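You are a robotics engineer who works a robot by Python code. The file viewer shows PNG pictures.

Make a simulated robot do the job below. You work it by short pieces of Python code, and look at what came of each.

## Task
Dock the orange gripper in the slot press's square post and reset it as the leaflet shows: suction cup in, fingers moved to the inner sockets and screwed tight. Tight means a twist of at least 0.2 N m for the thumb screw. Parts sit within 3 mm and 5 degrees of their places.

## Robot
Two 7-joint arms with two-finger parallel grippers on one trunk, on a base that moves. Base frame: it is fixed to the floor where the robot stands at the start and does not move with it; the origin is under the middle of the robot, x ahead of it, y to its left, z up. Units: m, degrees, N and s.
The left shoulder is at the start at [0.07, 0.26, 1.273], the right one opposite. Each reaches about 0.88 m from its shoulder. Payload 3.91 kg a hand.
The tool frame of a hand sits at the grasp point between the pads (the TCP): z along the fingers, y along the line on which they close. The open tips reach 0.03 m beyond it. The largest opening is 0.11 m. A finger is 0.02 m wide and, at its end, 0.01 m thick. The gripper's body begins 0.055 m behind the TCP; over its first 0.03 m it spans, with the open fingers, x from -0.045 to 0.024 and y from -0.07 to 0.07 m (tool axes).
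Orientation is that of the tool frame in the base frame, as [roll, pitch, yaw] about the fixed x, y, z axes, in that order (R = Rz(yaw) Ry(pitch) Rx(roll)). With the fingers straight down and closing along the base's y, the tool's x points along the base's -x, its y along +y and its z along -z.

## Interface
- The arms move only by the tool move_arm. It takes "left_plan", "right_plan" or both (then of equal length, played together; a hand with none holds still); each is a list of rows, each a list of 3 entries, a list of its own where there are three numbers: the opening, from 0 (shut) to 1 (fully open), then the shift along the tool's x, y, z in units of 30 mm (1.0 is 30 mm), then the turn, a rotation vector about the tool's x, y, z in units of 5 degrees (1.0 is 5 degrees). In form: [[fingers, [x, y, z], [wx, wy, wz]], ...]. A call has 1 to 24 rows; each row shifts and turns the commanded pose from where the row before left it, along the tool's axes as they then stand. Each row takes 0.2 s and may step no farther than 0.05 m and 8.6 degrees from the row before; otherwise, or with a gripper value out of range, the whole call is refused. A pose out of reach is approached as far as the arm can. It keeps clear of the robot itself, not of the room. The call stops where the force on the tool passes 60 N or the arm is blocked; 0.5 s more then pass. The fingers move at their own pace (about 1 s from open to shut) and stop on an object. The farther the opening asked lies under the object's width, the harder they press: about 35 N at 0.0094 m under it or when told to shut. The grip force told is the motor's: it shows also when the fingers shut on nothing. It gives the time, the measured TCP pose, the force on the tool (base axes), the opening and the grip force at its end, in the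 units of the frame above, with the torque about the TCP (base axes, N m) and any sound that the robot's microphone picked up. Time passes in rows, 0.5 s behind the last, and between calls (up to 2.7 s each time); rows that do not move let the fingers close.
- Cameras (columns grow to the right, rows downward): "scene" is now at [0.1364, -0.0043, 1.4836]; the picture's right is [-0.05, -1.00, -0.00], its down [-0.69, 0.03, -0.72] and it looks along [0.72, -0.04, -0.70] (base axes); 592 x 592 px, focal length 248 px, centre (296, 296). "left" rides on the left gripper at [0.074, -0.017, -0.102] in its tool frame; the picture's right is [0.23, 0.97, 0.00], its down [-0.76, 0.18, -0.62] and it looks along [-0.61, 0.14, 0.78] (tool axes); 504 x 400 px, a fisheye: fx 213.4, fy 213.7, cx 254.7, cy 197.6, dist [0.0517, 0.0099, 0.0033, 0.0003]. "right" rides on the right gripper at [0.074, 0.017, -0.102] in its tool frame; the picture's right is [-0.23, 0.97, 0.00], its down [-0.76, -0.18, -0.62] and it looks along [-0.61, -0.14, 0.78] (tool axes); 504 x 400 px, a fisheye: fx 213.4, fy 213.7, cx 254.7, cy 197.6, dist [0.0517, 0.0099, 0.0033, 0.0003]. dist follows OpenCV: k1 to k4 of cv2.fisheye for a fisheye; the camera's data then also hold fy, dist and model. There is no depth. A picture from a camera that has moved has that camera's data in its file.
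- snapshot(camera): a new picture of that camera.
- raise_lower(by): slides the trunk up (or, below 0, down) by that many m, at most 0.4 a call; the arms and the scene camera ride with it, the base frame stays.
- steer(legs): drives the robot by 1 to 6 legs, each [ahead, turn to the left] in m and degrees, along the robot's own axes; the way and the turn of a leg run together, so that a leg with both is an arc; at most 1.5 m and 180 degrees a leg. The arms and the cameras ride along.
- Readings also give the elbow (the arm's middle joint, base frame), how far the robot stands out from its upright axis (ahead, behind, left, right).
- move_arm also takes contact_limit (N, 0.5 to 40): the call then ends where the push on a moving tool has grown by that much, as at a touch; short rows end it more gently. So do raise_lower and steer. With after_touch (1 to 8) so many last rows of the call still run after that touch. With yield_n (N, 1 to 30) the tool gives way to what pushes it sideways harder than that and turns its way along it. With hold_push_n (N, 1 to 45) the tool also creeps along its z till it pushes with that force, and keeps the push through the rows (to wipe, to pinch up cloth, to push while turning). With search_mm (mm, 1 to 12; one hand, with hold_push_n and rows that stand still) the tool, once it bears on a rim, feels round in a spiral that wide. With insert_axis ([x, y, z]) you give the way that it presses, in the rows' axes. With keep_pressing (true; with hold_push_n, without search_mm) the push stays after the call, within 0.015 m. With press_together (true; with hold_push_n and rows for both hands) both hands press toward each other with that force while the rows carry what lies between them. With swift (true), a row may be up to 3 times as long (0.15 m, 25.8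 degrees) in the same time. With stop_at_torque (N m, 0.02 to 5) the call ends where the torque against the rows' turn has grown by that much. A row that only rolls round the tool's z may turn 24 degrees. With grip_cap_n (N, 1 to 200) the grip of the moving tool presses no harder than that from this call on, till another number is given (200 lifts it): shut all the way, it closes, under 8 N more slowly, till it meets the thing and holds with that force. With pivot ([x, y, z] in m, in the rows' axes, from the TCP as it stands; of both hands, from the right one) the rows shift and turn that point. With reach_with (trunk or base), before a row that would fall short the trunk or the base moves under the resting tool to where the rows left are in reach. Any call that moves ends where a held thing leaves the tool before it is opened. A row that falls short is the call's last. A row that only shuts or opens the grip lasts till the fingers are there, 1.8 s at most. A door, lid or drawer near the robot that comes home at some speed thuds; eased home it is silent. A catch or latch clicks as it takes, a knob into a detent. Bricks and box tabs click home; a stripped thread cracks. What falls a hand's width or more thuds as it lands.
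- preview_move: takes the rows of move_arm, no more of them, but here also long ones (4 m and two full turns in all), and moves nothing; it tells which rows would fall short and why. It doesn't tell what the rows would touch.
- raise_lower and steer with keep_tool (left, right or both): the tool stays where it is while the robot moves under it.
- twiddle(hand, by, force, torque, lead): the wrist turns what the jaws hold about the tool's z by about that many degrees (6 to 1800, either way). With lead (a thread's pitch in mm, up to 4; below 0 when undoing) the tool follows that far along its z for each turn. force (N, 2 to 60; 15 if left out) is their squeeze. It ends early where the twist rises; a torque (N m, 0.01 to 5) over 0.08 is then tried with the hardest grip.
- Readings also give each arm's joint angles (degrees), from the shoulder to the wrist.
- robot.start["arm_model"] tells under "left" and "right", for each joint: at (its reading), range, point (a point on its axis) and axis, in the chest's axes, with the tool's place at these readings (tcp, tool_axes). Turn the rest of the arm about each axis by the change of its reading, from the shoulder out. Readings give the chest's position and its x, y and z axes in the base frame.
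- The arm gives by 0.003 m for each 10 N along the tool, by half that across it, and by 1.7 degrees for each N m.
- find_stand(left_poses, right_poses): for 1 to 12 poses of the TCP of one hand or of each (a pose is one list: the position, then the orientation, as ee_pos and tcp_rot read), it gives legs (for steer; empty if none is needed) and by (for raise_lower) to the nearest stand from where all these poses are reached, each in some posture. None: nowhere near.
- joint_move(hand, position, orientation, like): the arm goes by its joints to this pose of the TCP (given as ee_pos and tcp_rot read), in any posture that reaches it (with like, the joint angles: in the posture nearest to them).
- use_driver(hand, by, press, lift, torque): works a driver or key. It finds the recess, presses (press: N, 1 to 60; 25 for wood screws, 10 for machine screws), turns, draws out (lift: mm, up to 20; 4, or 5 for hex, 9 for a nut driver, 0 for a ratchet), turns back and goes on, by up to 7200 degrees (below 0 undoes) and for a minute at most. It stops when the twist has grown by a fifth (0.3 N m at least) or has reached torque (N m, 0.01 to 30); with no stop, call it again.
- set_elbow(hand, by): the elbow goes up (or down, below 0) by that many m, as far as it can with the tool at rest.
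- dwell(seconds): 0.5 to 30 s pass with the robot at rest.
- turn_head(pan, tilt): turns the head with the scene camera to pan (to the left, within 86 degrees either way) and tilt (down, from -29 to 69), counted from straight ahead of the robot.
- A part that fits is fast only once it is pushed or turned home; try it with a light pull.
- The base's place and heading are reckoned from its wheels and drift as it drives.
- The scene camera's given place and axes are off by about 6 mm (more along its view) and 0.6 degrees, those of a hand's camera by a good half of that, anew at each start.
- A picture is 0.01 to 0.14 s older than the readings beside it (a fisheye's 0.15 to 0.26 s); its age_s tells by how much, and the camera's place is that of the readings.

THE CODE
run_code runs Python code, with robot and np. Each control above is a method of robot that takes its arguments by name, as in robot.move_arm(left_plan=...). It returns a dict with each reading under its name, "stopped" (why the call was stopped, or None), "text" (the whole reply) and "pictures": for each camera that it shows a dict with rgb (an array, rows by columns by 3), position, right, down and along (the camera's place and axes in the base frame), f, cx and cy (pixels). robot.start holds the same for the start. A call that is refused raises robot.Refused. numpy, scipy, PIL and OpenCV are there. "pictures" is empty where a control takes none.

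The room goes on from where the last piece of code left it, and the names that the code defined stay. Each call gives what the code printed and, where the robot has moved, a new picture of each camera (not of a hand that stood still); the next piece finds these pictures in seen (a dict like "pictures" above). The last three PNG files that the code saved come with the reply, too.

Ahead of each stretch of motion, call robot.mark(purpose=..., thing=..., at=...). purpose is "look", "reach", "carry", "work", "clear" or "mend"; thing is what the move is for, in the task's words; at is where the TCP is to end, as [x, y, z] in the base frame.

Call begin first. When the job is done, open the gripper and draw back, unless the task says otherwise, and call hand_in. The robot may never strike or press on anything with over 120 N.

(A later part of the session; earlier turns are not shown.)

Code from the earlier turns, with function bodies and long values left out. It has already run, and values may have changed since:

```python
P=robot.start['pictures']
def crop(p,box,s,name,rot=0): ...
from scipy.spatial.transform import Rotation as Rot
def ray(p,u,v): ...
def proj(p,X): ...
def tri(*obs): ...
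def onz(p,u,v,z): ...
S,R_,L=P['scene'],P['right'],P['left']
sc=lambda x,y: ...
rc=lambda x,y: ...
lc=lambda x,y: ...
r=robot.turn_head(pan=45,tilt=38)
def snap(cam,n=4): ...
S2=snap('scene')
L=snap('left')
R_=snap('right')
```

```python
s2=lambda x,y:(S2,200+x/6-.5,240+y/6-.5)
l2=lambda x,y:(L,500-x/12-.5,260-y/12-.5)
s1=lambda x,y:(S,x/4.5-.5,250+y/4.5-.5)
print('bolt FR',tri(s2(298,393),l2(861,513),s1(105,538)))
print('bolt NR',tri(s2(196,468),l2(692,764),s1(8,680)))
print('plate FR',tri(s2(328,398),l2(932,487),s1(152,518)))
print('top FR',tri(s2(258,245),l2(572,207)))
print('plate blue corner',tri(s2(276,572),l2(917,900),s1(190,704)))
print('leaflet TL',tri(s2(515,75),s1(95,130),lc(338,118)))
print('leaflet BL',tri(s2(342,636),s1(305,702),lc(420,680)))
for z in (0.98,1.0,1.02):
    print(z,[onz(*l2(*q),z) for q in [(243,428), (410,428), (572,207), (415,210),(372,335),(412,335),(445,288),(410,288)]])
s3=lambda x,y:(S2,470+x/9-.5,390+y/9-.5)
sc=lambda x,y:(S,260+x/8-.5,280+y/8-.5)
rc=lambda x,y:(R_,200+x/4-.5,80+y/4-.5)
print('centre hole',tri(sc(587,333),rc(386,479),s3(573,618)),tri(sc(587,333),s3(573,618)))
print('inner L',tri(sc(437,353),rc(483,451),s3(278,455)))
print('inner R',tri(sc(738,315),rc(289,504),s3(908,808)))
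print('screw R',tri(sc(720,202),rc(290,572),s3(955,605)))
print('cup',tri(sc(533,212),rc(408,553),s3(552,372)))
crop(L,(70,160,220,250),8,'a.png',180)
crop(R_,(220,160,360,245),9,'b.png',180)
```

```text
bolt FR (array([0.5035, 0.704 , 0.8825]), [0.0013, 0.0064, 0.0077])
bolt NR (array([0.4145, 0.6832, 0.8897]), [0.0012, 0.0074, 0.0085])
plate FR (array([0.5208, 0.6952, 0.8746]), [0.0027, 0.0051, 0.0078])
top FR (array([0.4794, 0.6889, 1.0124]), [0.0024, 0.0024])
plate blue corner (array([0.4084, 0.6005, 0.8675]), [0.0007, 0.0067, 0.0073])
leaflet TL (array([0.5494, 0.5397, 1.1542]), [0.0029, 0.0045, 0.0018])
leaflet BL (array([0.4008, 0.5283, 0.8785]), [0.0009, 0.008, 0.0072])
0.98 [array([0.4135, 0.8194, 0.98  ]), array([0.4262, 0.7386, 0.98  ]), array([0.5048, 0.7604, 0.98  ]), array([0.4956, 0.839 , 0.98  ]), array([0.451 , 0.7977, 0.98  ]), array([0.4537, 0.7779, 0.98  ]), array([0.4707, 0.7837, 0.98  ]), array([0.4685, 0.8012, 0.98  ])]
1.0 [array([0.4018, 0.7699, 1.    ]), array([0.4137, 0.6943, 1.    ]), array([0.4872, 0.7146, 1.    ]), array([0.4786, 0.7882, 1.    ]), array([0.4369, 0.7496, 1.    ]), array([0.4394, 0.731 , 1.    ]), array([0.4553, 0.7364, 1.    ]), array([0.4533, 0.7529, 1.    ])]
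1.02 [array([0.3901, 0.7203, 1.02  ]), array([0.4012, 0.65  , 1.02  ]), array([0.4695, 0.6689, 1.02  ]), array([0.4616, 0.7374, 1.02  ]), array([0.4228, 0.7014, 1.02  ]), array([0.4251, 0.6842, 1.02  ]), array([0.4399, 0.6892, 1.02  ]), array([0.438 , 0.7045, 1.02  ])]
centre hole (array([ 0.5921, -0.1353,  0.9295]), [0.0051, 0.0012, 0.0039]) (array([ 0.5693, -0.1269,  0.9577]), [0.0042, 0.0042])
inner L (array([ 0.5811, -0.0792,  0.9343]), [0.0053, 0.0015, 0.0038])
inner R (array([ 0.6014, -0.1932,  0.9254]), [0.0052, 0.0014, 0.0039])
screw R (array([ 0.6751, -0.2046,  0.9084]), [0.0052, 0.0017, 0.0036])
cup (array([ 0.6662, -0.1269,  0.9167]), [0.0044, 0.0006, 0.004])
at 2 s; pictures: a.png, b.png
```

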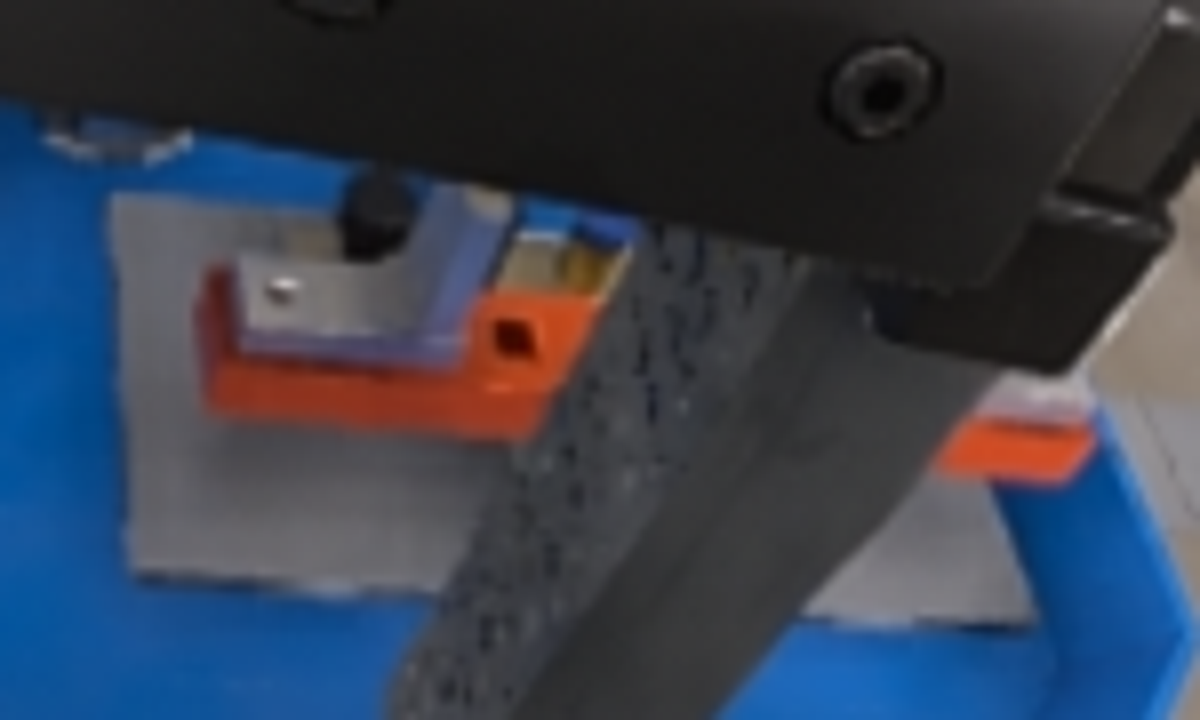

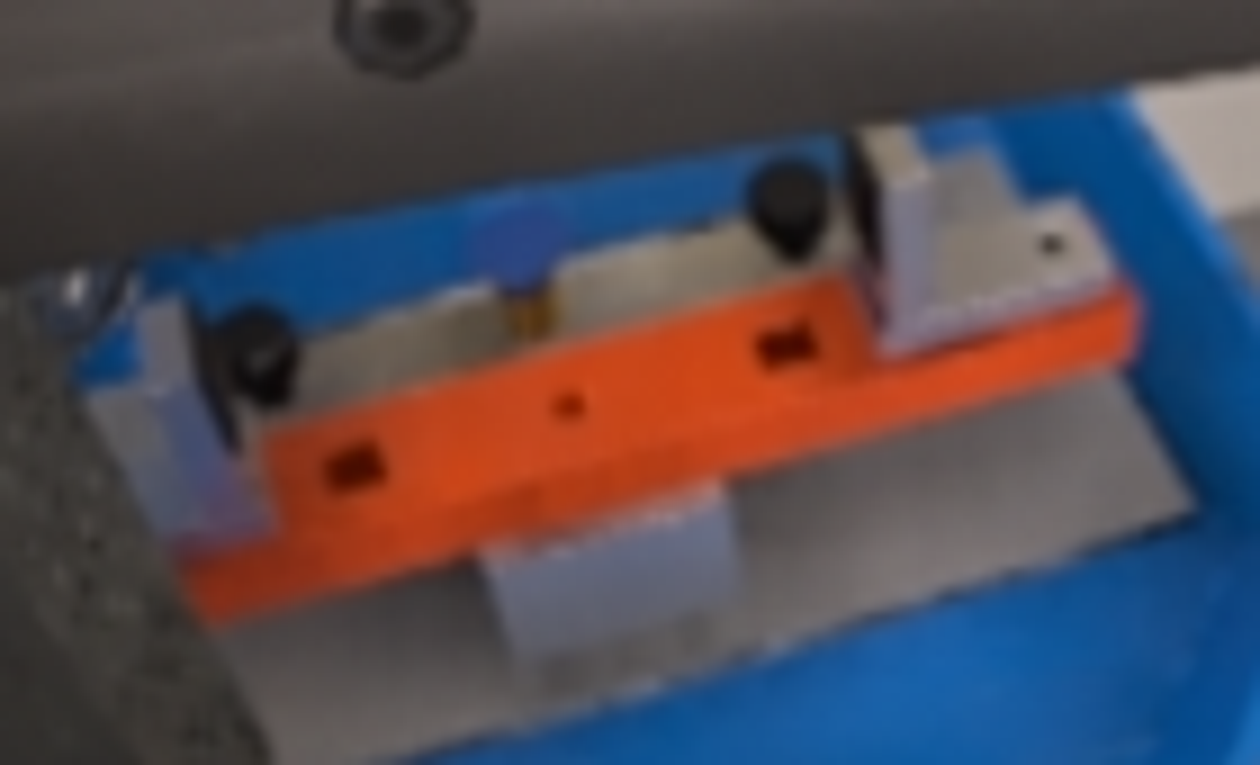

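```python
AM=robot.start['arm_model']
def fk(hand,q):
    m=AM[hand]; R=np.eye(3); t=np.zeros(3); pts=[]
    for i in range(7):
        p=np.array(m['point'][i]); a=np.array(m['axis'][i]); a=a/np.linalg.norm(a)
        pts.append(R@p+t)
        Ri=Rot.from_rotvec(a*np.radians(q[i]-m['at'][i])).as_matrix()
        t=R@(p-Ri@p)+t; R=R@Ri
    return np.array(pts),R@np.array(m['tcp'])+t,R@np.array(m['tool_axes']).T
print(fk('left',robot.start['left_joint angles']))
def Rdown(xdeg):
    return Rot.from_euler('xyz',[180,0,xdeg],degrees=True).as_matrix()
poses=[[0.592,-0.135,0.94,180,0,-80],[0.675,-0.205,0.92,180,0,-80],[0.675,-0.205,1.0,180,0,-80],[0.44,0.72,1.04,180,0,-80],[0.424,0.81,1.06,180,0,-80],[0.424,0.81,1.12,180,0,-80]]
print(robot.find_stand(left_poses=poses))
# press frame
print('upright foot R',onz(S,243,305,0.87),onz(S,262,300,0.87))
print('upright foot L',onz(S2,286,262,0.87),onz(S2,314,262,0.87))
print('bolt',tri((S,217,49),(S2,577,107)))
print('rod',tri((S,71,36),(S2,424,95)))
print('hose',onz(S,275,305,0.87),onz(S,293,297,0.87))
crop(S,(0,0,300,150),4,'a.png'); crop(S2,(292,0,592,150),4,'b.png')
```

```text
(array([[0.0698, 0.1879, 0.0001],
       [0.0698, 0.2602, 0.0001],
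       [0.1594, 0.2843, 0.0654],
       [0.3727, 0.31  , 0.2235],
       [0.2775, 0.103 , 0.1693],
       [0.3072, 0.0757, 0.1031],
       [0.3072, 0.0756, 0.0481]]), array([ 0.3071,  0.0755, -0.0869]), array([[-1.    , -0.0001, -0.0004],
       [-0.0001,  1.    , -0.001 ],
       [ 0.0004, -0.001 , -1.    ]]))
{'stopped': None, 'text': 'legs: [[0.15, 0.0], [0.0, -30.0]]\nby: 0.0', 'legs': [[0.15, 0.0], [0.0, -30.0]], 'by': 0.0, 'pictures': {}}
upright foot R [0.7342 0.1481 0.87  ] [0.7553 0.0844 0.87  ]
upright foot L [0.8372 0.8561 0.87  ] [0.935  0.7582 0.87  ]
bolt (array([0.699 , 0.0943, 1.4892]), [0.0018, 0.0018])
rod (array([0.7203, 0.3229, 1.5046]), [0.0011, 0.0011])
hose [0.7289 0.0388 0.87  ] [ 0.765  -0.0243  0.87  ]
at 2 s; pictures: scene, a.png, b.png
```

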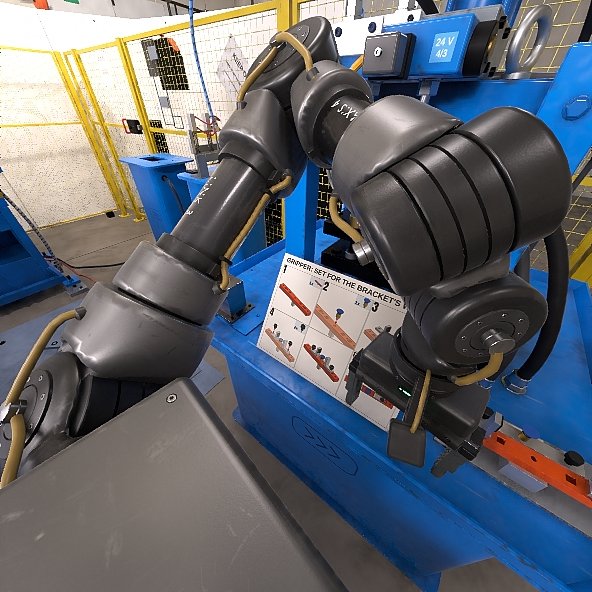

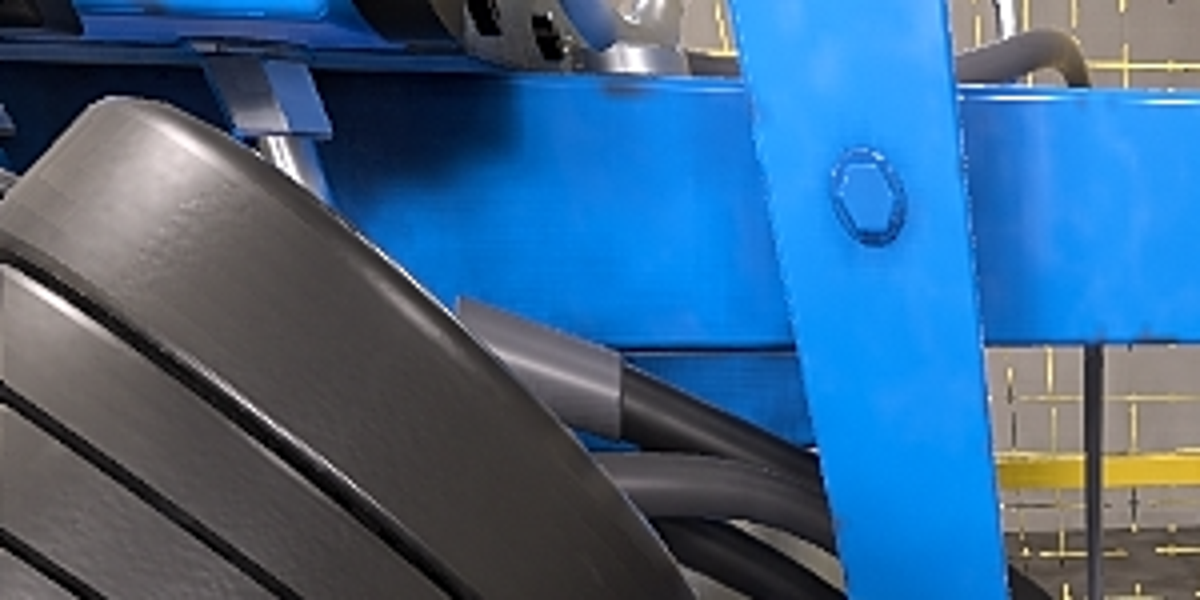

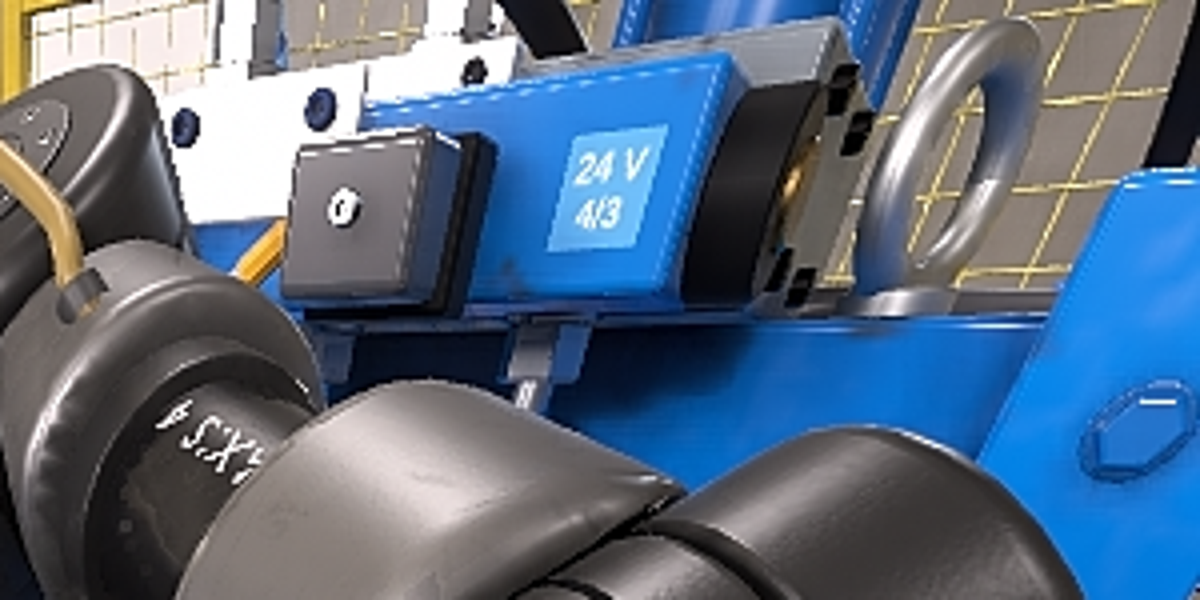

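```python
th=np.radians(10.3); V=np.array([np.cos(th),np.sin(th),0]); U=np.array([-np.sin(th),np.cos(th),0]); Z=np.array([0,0,1.])
vu=lambda X:np.array([np.dot(X,V),np.dot(X,U),X[2]])
for a,b in [((480,12),(780,270)),((545,37),(800,288)),((640,60),(905,303)),((865,195),(1143,430)),((325,15),(680,290))]:
    X,e=tri((S,a[0]/4,a[1]/4),(S2,292+b[0]/4,b[1]/4)); print(vu(X),e)
for q in [(340,447),(112,492)]: print('foot',vu(onz(S,*q,0.0)))
for q in [(382,385),(0,452)]: print('rim',vu(onz(S,*q,0.87)))
print('base front',onz(S,290,500,0.3))
o,d=ray(S2,292+405/4,300/4); print(vu(o),vu(d)); 
o,d=ray(S2,292+470/4,315/4); print(vu(o),vu(d)); 
o,d=ray(S2,292+665/4,295/4); print(vu(o),vu(d)); 
```

```text
[0.7481 0.098  1.5384] [0.0015, 0.0015]
[0.8519 0.0961 1.54  ] [0.0026, 0.0026]
[0.7964 0.0519 1.5301] [0.0024, 0.0024]
[ 0.6865 -0.031   1.489 ] [0.002, 0.002]
[0.6233 0.1144 1.5257] [0.0013, 0.0013]
foot [ 0.4586 -0.3424  0.    ]
foot [0.5253 0.774  0.    ]
rim [ 0.3774 -0.3141  0.87  ]
rim [0.4249 0.5582 0.87  ]
base front [0.2732 0.0114 0.3   ]
[0.1242 0.0427 1.493 ] [0.9474 0.3141 0.0613]
[0.1242 0.0427 1.493 ] [0.9615 0.2697 0.0524]
[0.1242 0.0427 1.493 ] [0.9868 0.1505 0.0599]
at 2 s; pictures: none, as the robot has not moved
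```

```python
robot.mark(purpose="reach",thing="orange gripper",at=[0.592,-0.135,0.945])
r=robot.raise_lower(by=-0.08); print(r['stopped'])
r=robot.steer(legs=[[0.08,-14]]); print(r['stopped'])
Sa=robot.snapshot(camera='scene')['pictures']['scene']
r=robot.turn_head(pan=0,tilt=48); print(r['text'])
last=r
S3=snap('scene'); L3=snap('left'); R3=snap('right')
crop(Sa,(0,0,592,592),2,'a.png');crop(S3,(0,0,592,592),2,'b.png')
```

```text
None
None
t: 6.5
left_ee_pos: [0.3948, -0.0086, 1.1054]
left_tcp_rot: [-180.0, 0.0, 166.4]
left_wrist_force: [-1.6, 0.1, -0.5]
left_ft_torque: [-0.03, -0.01, -0.01]
left_width: 0.11
left_gripper_force: 0.0
left_joint angles: [126.2, 12.1, -86.2, 137.4, -69.0, 31.4, -137.5]
left_elbow: [0.5147, 0.206, 1.4191]
right_ee_pos: [0.3728, -0.2598, 1.1234]
right_tcp_rot: [179.9, 0.1, 166.3]
right_wrist_force: [-0.6, 0.4, -0.4]
right_ft_torque: [0.0, 0.05, 0.0]
right_width: 0.11
right_gripper_force: 0.1
right_joint angles: [129.6, 30.0, -92.1, 139.1, -73.7, 35.3, -156.3]
right_elbow: [0.3054, -0.4942, 1.4107]
trunk travel left (down, up): [-0.703, 0.237]
robot x, y, heading: [0.0751, -0.0097, -13.5]
stands out: [0.456, 0.284, 0.381, 0.487]
chest position: [0.0779, -0.0099, 1.1935]
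chest axes: [[0.9719, -0.2353, -0.0002], [0.2353, 0.9719, 0.0001], [0.0001, -0.0001, 1.0]]
head pan, tilt: [0.1, 48.0]
at 6 s; pictures: scene, right, left, a.png, b.png
```

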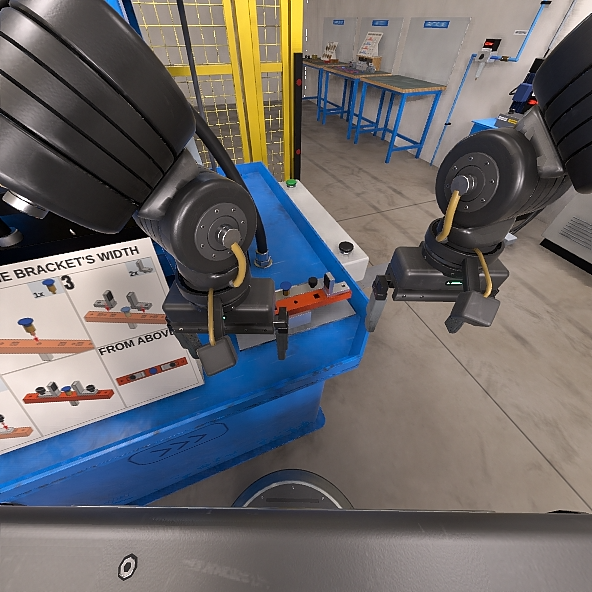

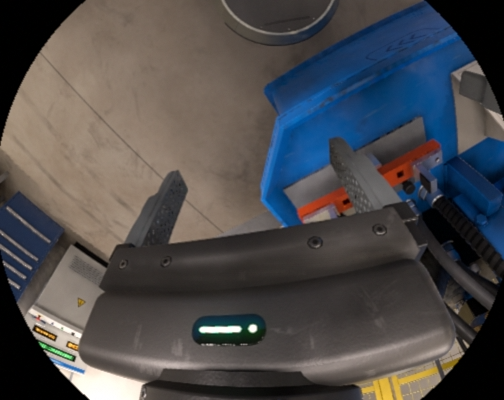

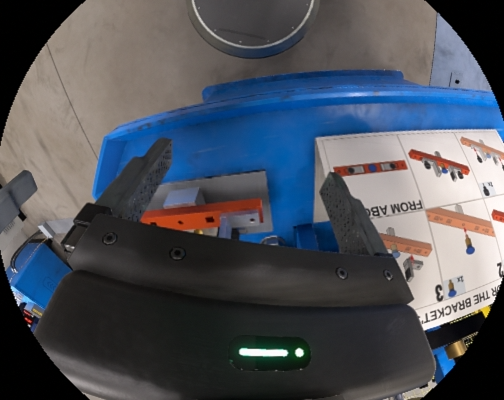

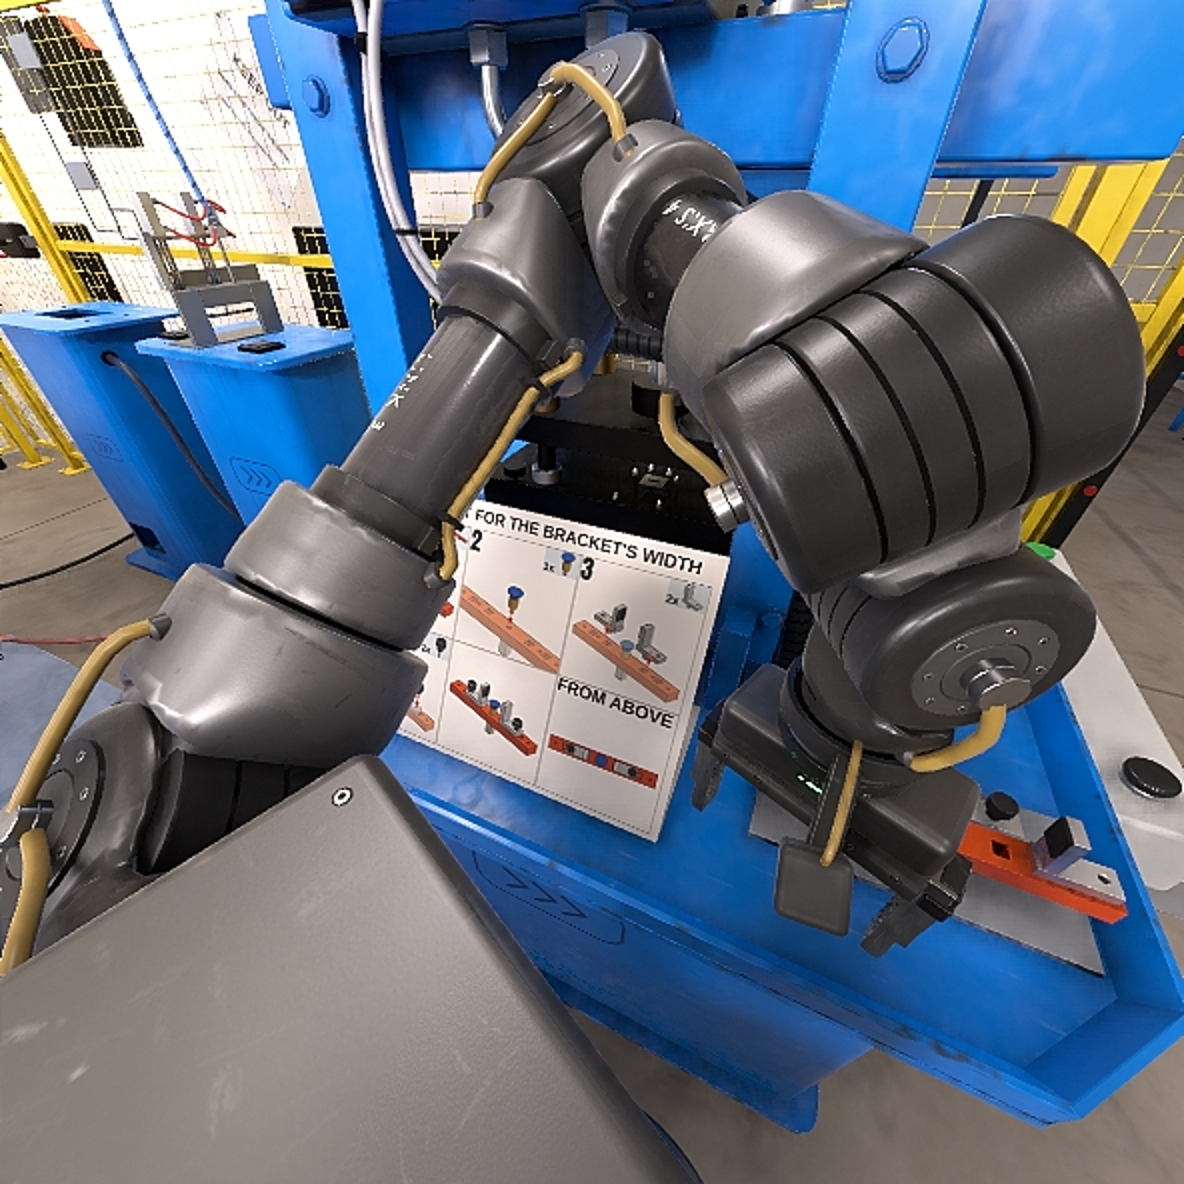

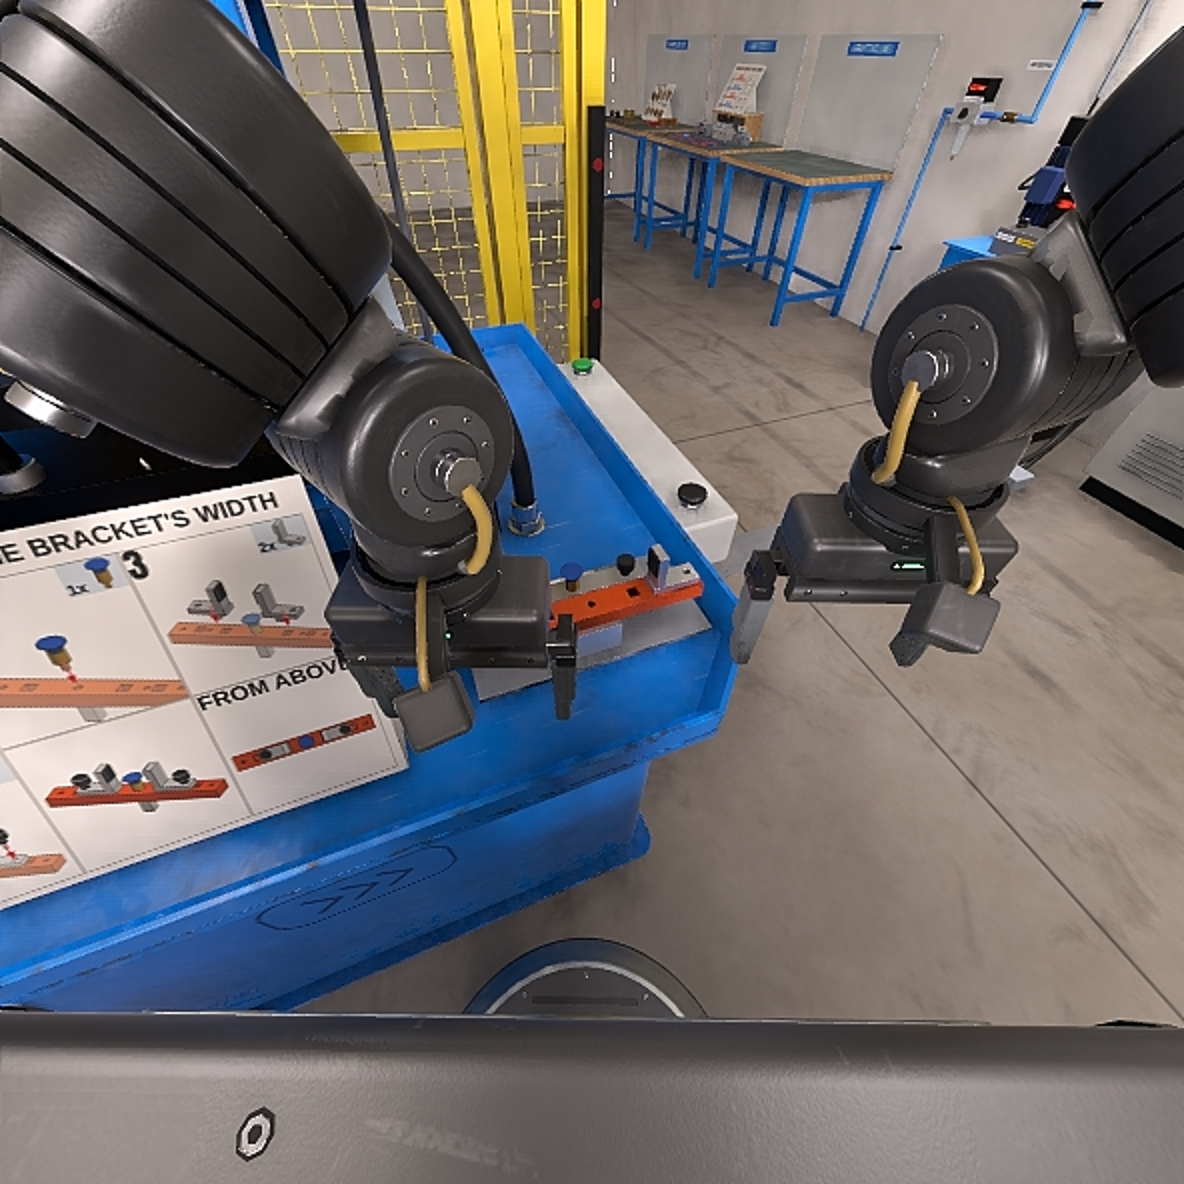

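```python
crop(S3,(0,240,210,430),6,'a.png')
crop(L3,(135,160,285,250),8,'b.png',180)
crop(Sa,(470,385,580,490),10,'c.png')
```

```text
at 6 s; pictures: a.png, b.png, c.png
```

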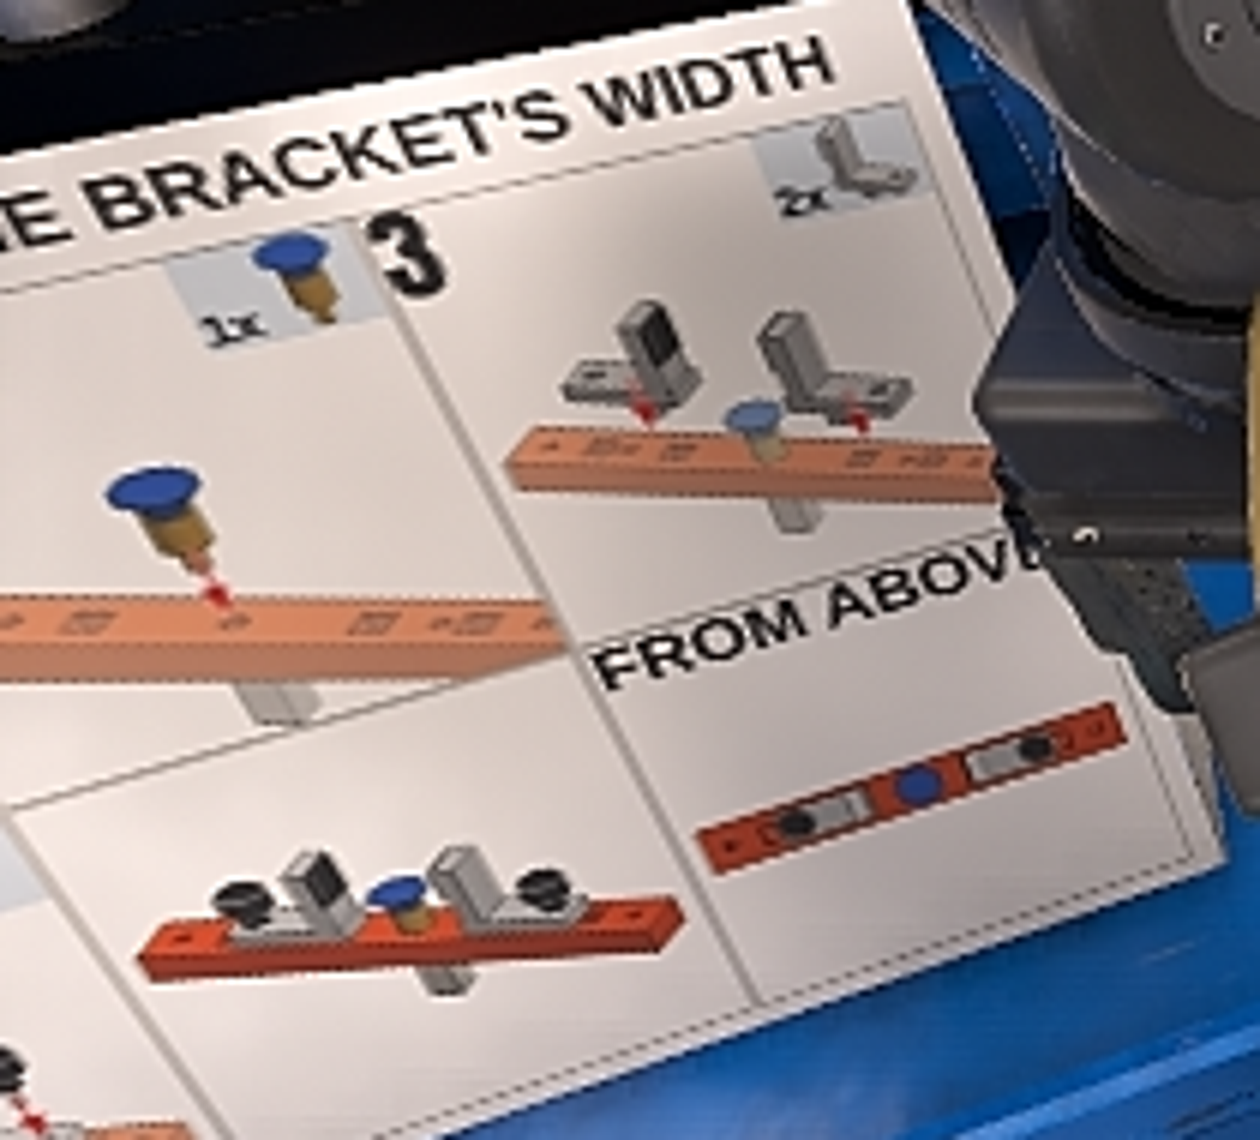

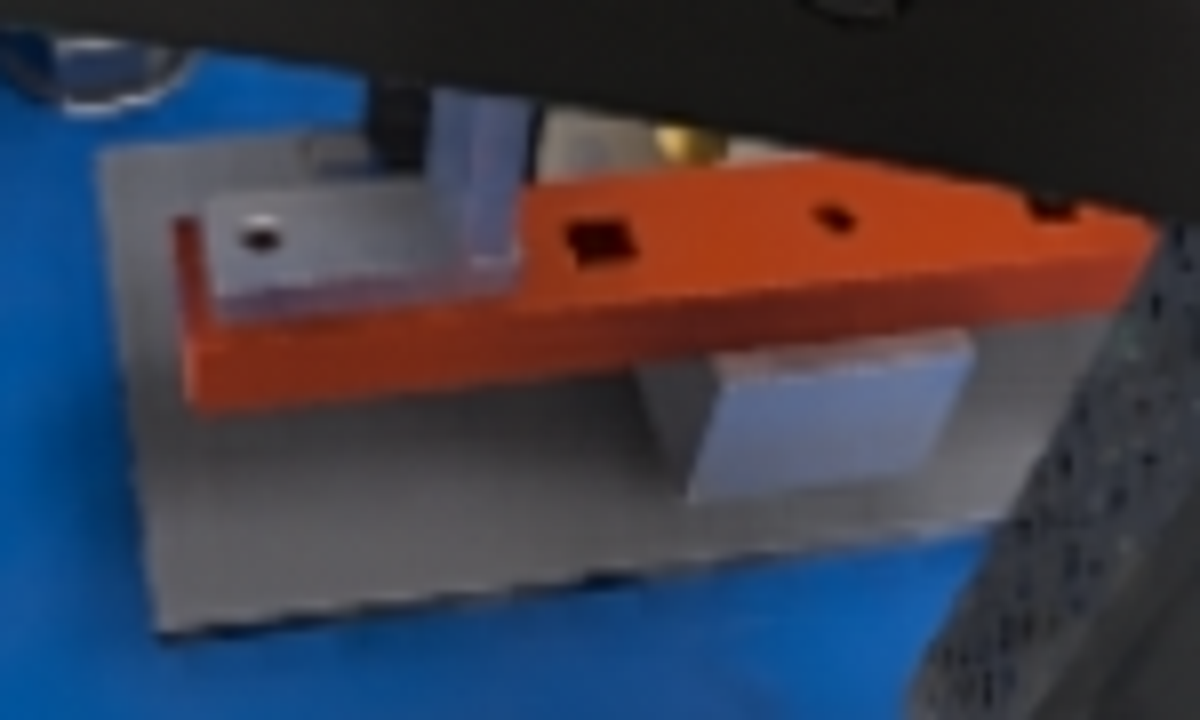

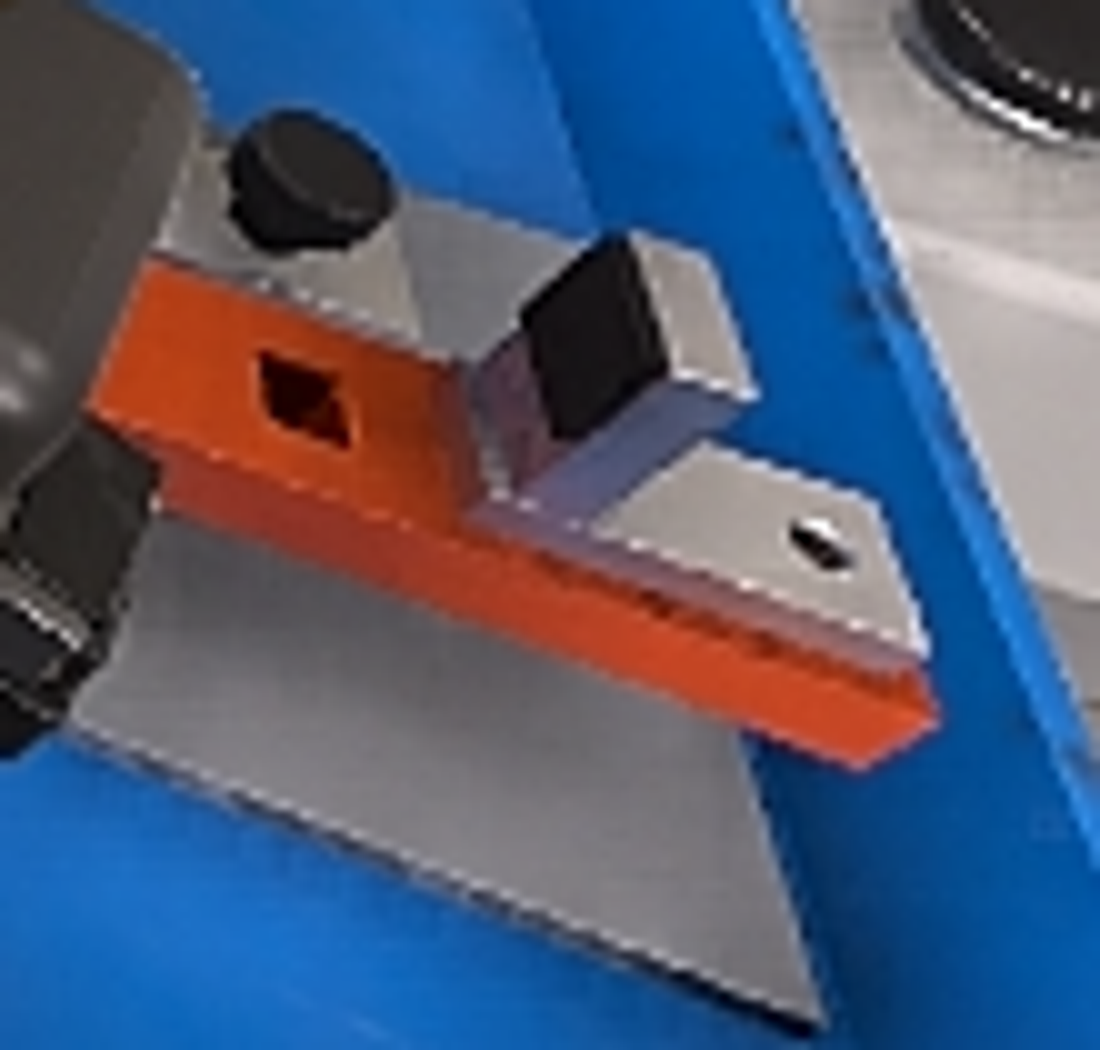

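```python
from scipy.spatial.transform import Slerp
from scipy.interpolate import CubicSpline, PchipInterpolator
def pose(r=None,h='left'):
    r=r or last
    return np.array(r[h+'_ee_pos']),Rot.from_euler('xyz',r[h+'_tcp_rot'],degrees=True).as_matrix()
def torows(p0,R0,seq):
    rows=[];p,R=p0,R0
    for (pn,Rn,g) in seq:
        rows.append([float(np.clip(g,0,1)),(R.T@(pn-p)/0.03).tolist(),(np.degrees(Rot.from_matrix(R.T@Rn).as_rotvec())/5).tolist()]); p,R=pn,Rn
    return rows
grip=1.0
def ease(n):
    t=np.arange(1,n+1)/n
    return t if n<4 else 0.5*t+0.5*(3*t**2-2*t**3)
def line(p1,R1,g=None,step=0.025,astep=6.5,n=None,start=None):
    p0,R0=start or pose(); g=grip if g is None else g
    p1=np.array(p1,float); rv=Rot.from_matrix(R0.T@R1).as_rotvec()
    n=n or int(max(1,np.ceil(np.linalg.norm(p1-p0)/step),np.ceil(np.degrees(np.linalg.norm(rv))/astep)))
    return torows(p0,R0,[(p0+(p1-p0)*s,R0@Rot.from_rotvec(rv*s).as_matrix(),g) for s in ease(n)])
def show(r):
    print('t',r['t'],'stop',r['stopped'],'| pos',r['left_ee_pos'],'rot',r['left_tcp_rot'],'F',r['left_wrist_force'],'T',r['left_ft_torque'],'w',r['left_width'],'gf',r['left_gripper_force'])
    print('   q',r['left_joint angles'],'elbow',r['left_elbow'],'chest',r['chest position'])
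    known=('t:','left_','right_','trunk travel','robot x','stands out','chest ','head pan')
    for l in r['text'].split('\n'):
        if not l.startswith(known): print('   >>',l)
def mv(rows,**k):
    global last,grip
    r=robot.move_arm(left_plan=rows,**k); last=r; grip=rows[-1][0]; show(r); return r
views={}
def keep(name,cam='left',n=4):
    p=snap(cam,n); p['tcp']=pose(h=cam if cam!='scene' else 'left'); p['w']=last['left_width']; p['cam']=cam; views[name]=p; return p
keep('L3')
robot.mark(purpose="reach",thing="orange gripper",at=[0.592,-0.135,0.945])
rows=line([0.545,-0.105,1.06],Rdown(228),g=0.6)
print(robot.preview_move(left_plan=rows)['text'])
mv(rows); keep('A1')
crop(views['A1'],(0,0,504,300),2.5,'a.png',180)
```

```text
every row is in reach
t 9.0 stop None | pos [0.5448, -0.1055, 1.0608] rot [179.9, 0.1, -131.7] F [-0.9, -0.4, -0.5] T [0.0, -0.01, 0.0] w 0.0663 gf 0.1
   q [120.6, 2.1, -107.6, 98.7, -69.1, 27.8, -111.2] elbow [0.5241, 0.1351, 1.3759] chest [0.0781, -0.0102, 1.1934]
   >> left joints allow a turn about the tool's z of: [70.0, -280.0]
at 9 s; pictures: scene, left, a.png
```

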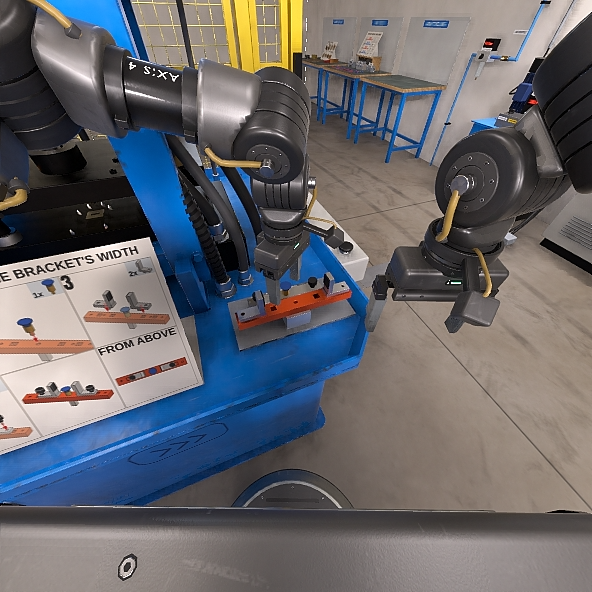

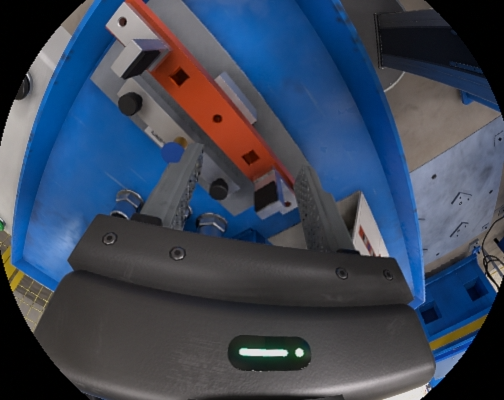

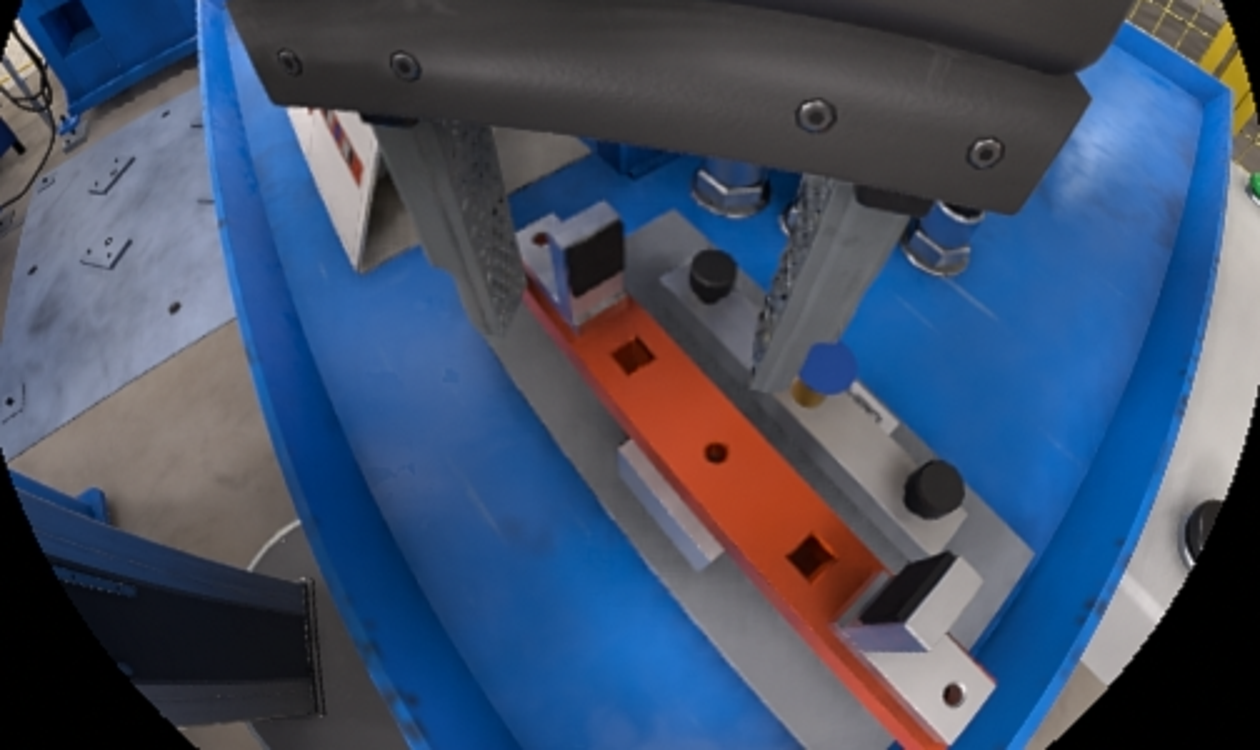

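```python
keep('SA1','scene')
def blob(p,u,v,rad,ch=0,thr=None):
    # centroid of dark blob (soft)
    im=p['rgb'][:,:,ch].astype(float)
    for _ in range(3):
        y0,y1=int(v-rad-1),int(v+rad+2); x0,x1=int(u-rad-1),int(u+rad+2)
        y0=max(y0,0);x0=max(x0,0)
        yy,xx=np.mgrid[y0:y1,x0:x1]; sub=im[y0:y1,x0:x1]; rr=np.hypot(xx-u,yy-v)
        bg=np.median(sub[(rr>rad-1.2)&(rr<=rad)]); lo=np.percentile(sub[rr<=rad],5)
        t=thr or (0.65*bg+0.35*lo)
        w=np.clip((t-sub)/(0.3*(bg-lo))+0.5,0,1)*(rr<=rad)
        u,v=(w*xx).sum()/w.sum(),(w*yy).sum()/w.sum()
    return u,v
A1=views['A1'];L3=views['L3']
l3=lambda x,y:(285-x/8-.5,250-y/8-.5)
obs={}
def ob(view,**k):
    for n,uv in k.items(): obs[(view,n)]=np.array(uv,float)
ob('A1',c=blob(A1,217,118,8),iL=blob(A1,250,157,12),iR=blob(A1,179,77,13))
ob('L3',c=blob(L3,*l3(835,218),5),iL=blob(L3,*l3(600,241),6.5))
print(obs)
for n in('c','iL'): print(n,tri((A1,*obs['A1',n]),(L3,*obs['L3',n])))
for n in('c','iL','iR'): print(n,onz(A1,*obs['A1',n],0.93))
crop(A1,(80,0,320,230),5,'a.png')
```

```text
{('A1', 'c'): array([216.9167, 118.2099]), ('A1', 'iL'): array([250.6629, 158.0499]), ('A1', 'iR'): array([177.684 ,  75.5542]), ('L3', 'c'): array([180.1254, 222.1726]), ('L3', 'iL'): array([209.583 , 219.2591])}
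c (array([ 0.5704, -0.137 ,  0.9612]), [0.0015, 0.0015])
iL (array([ 0.5628, -0.0836,  0.9619]), [0.0021, 0.0021])
c [ 0.5812 -0.1301  0.93  ]
iL [ 0.5732 -0.0673  0.93  ]
iR [ 0.591  -0.1928  0.93  ]
at 9 s; pictures: a.png
```

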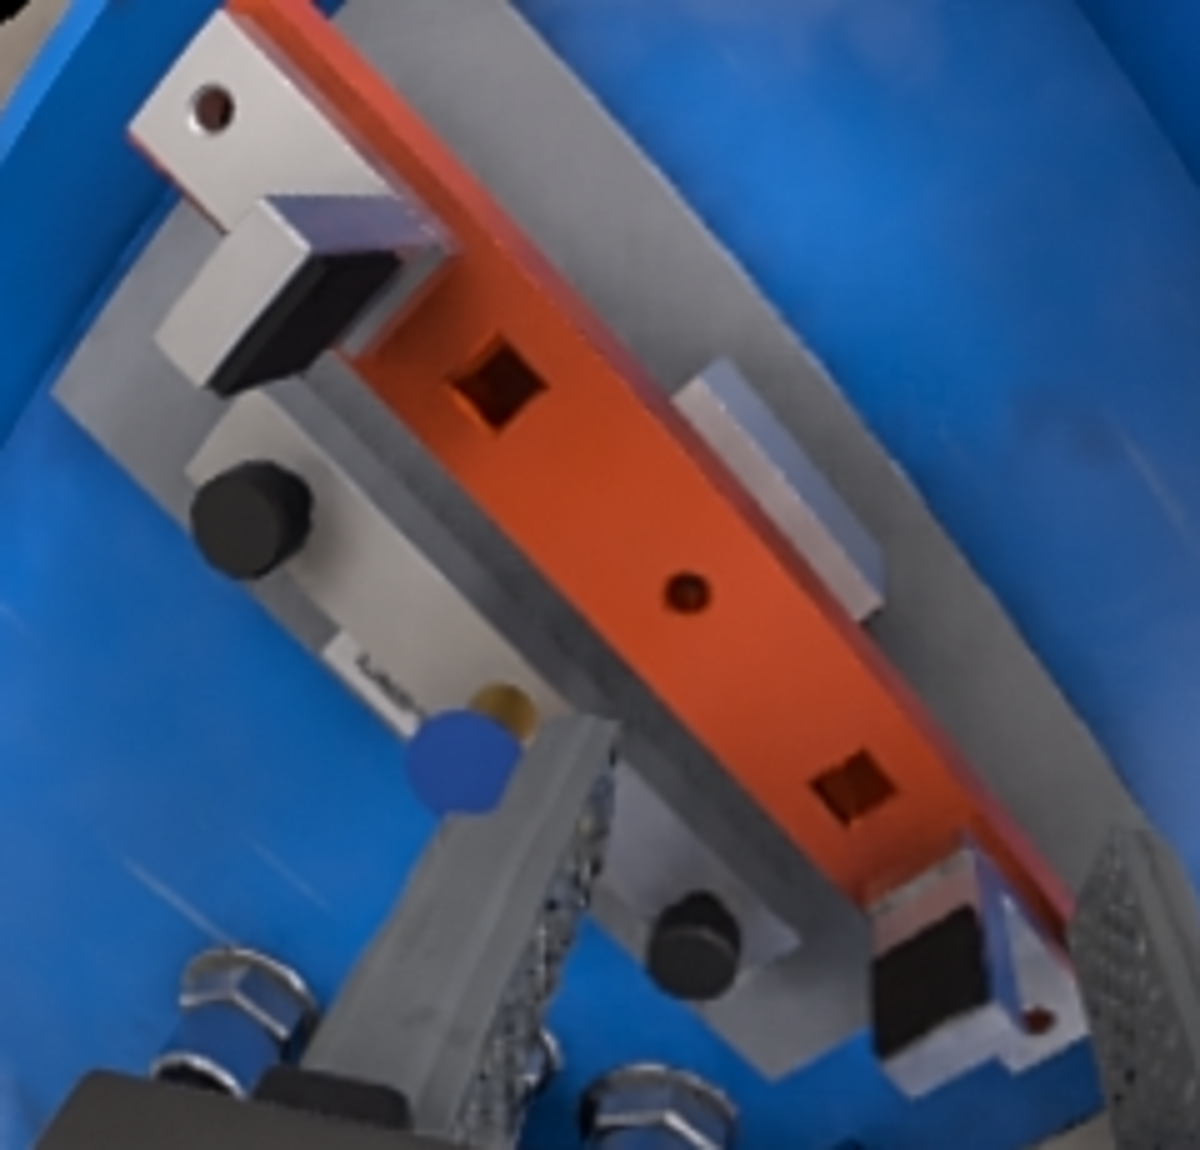

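```python
mv(line([0.571,-0.137,1.035],Rdown(-82),g=0.6)); A2=keep('A2'); keep('SA2','scene')
crop(A2,(100,0,380,240),4.5,'a.png')
```

```text
t 10.9 stop None | pos [0.5719, -0.1363, 1.0337] rot [-179.9, -0.1, -82.0] F [0.3, -0.2, -0.5] T [-0.03, -0.02, 0.02] w 0.0663 gf 0.1
   q [116.4, -3.0, -110.0, 87.5, -69.6, 27.2, -67.6] elbow [0.5283, 0.1011, 1.3537] chest [0.0779, -0.0101, 1.1938]
   >> left joints allow a turn about the tool's z of: [120.0, -240.0]
at 11 s; pictures: scene, left, a.png
```

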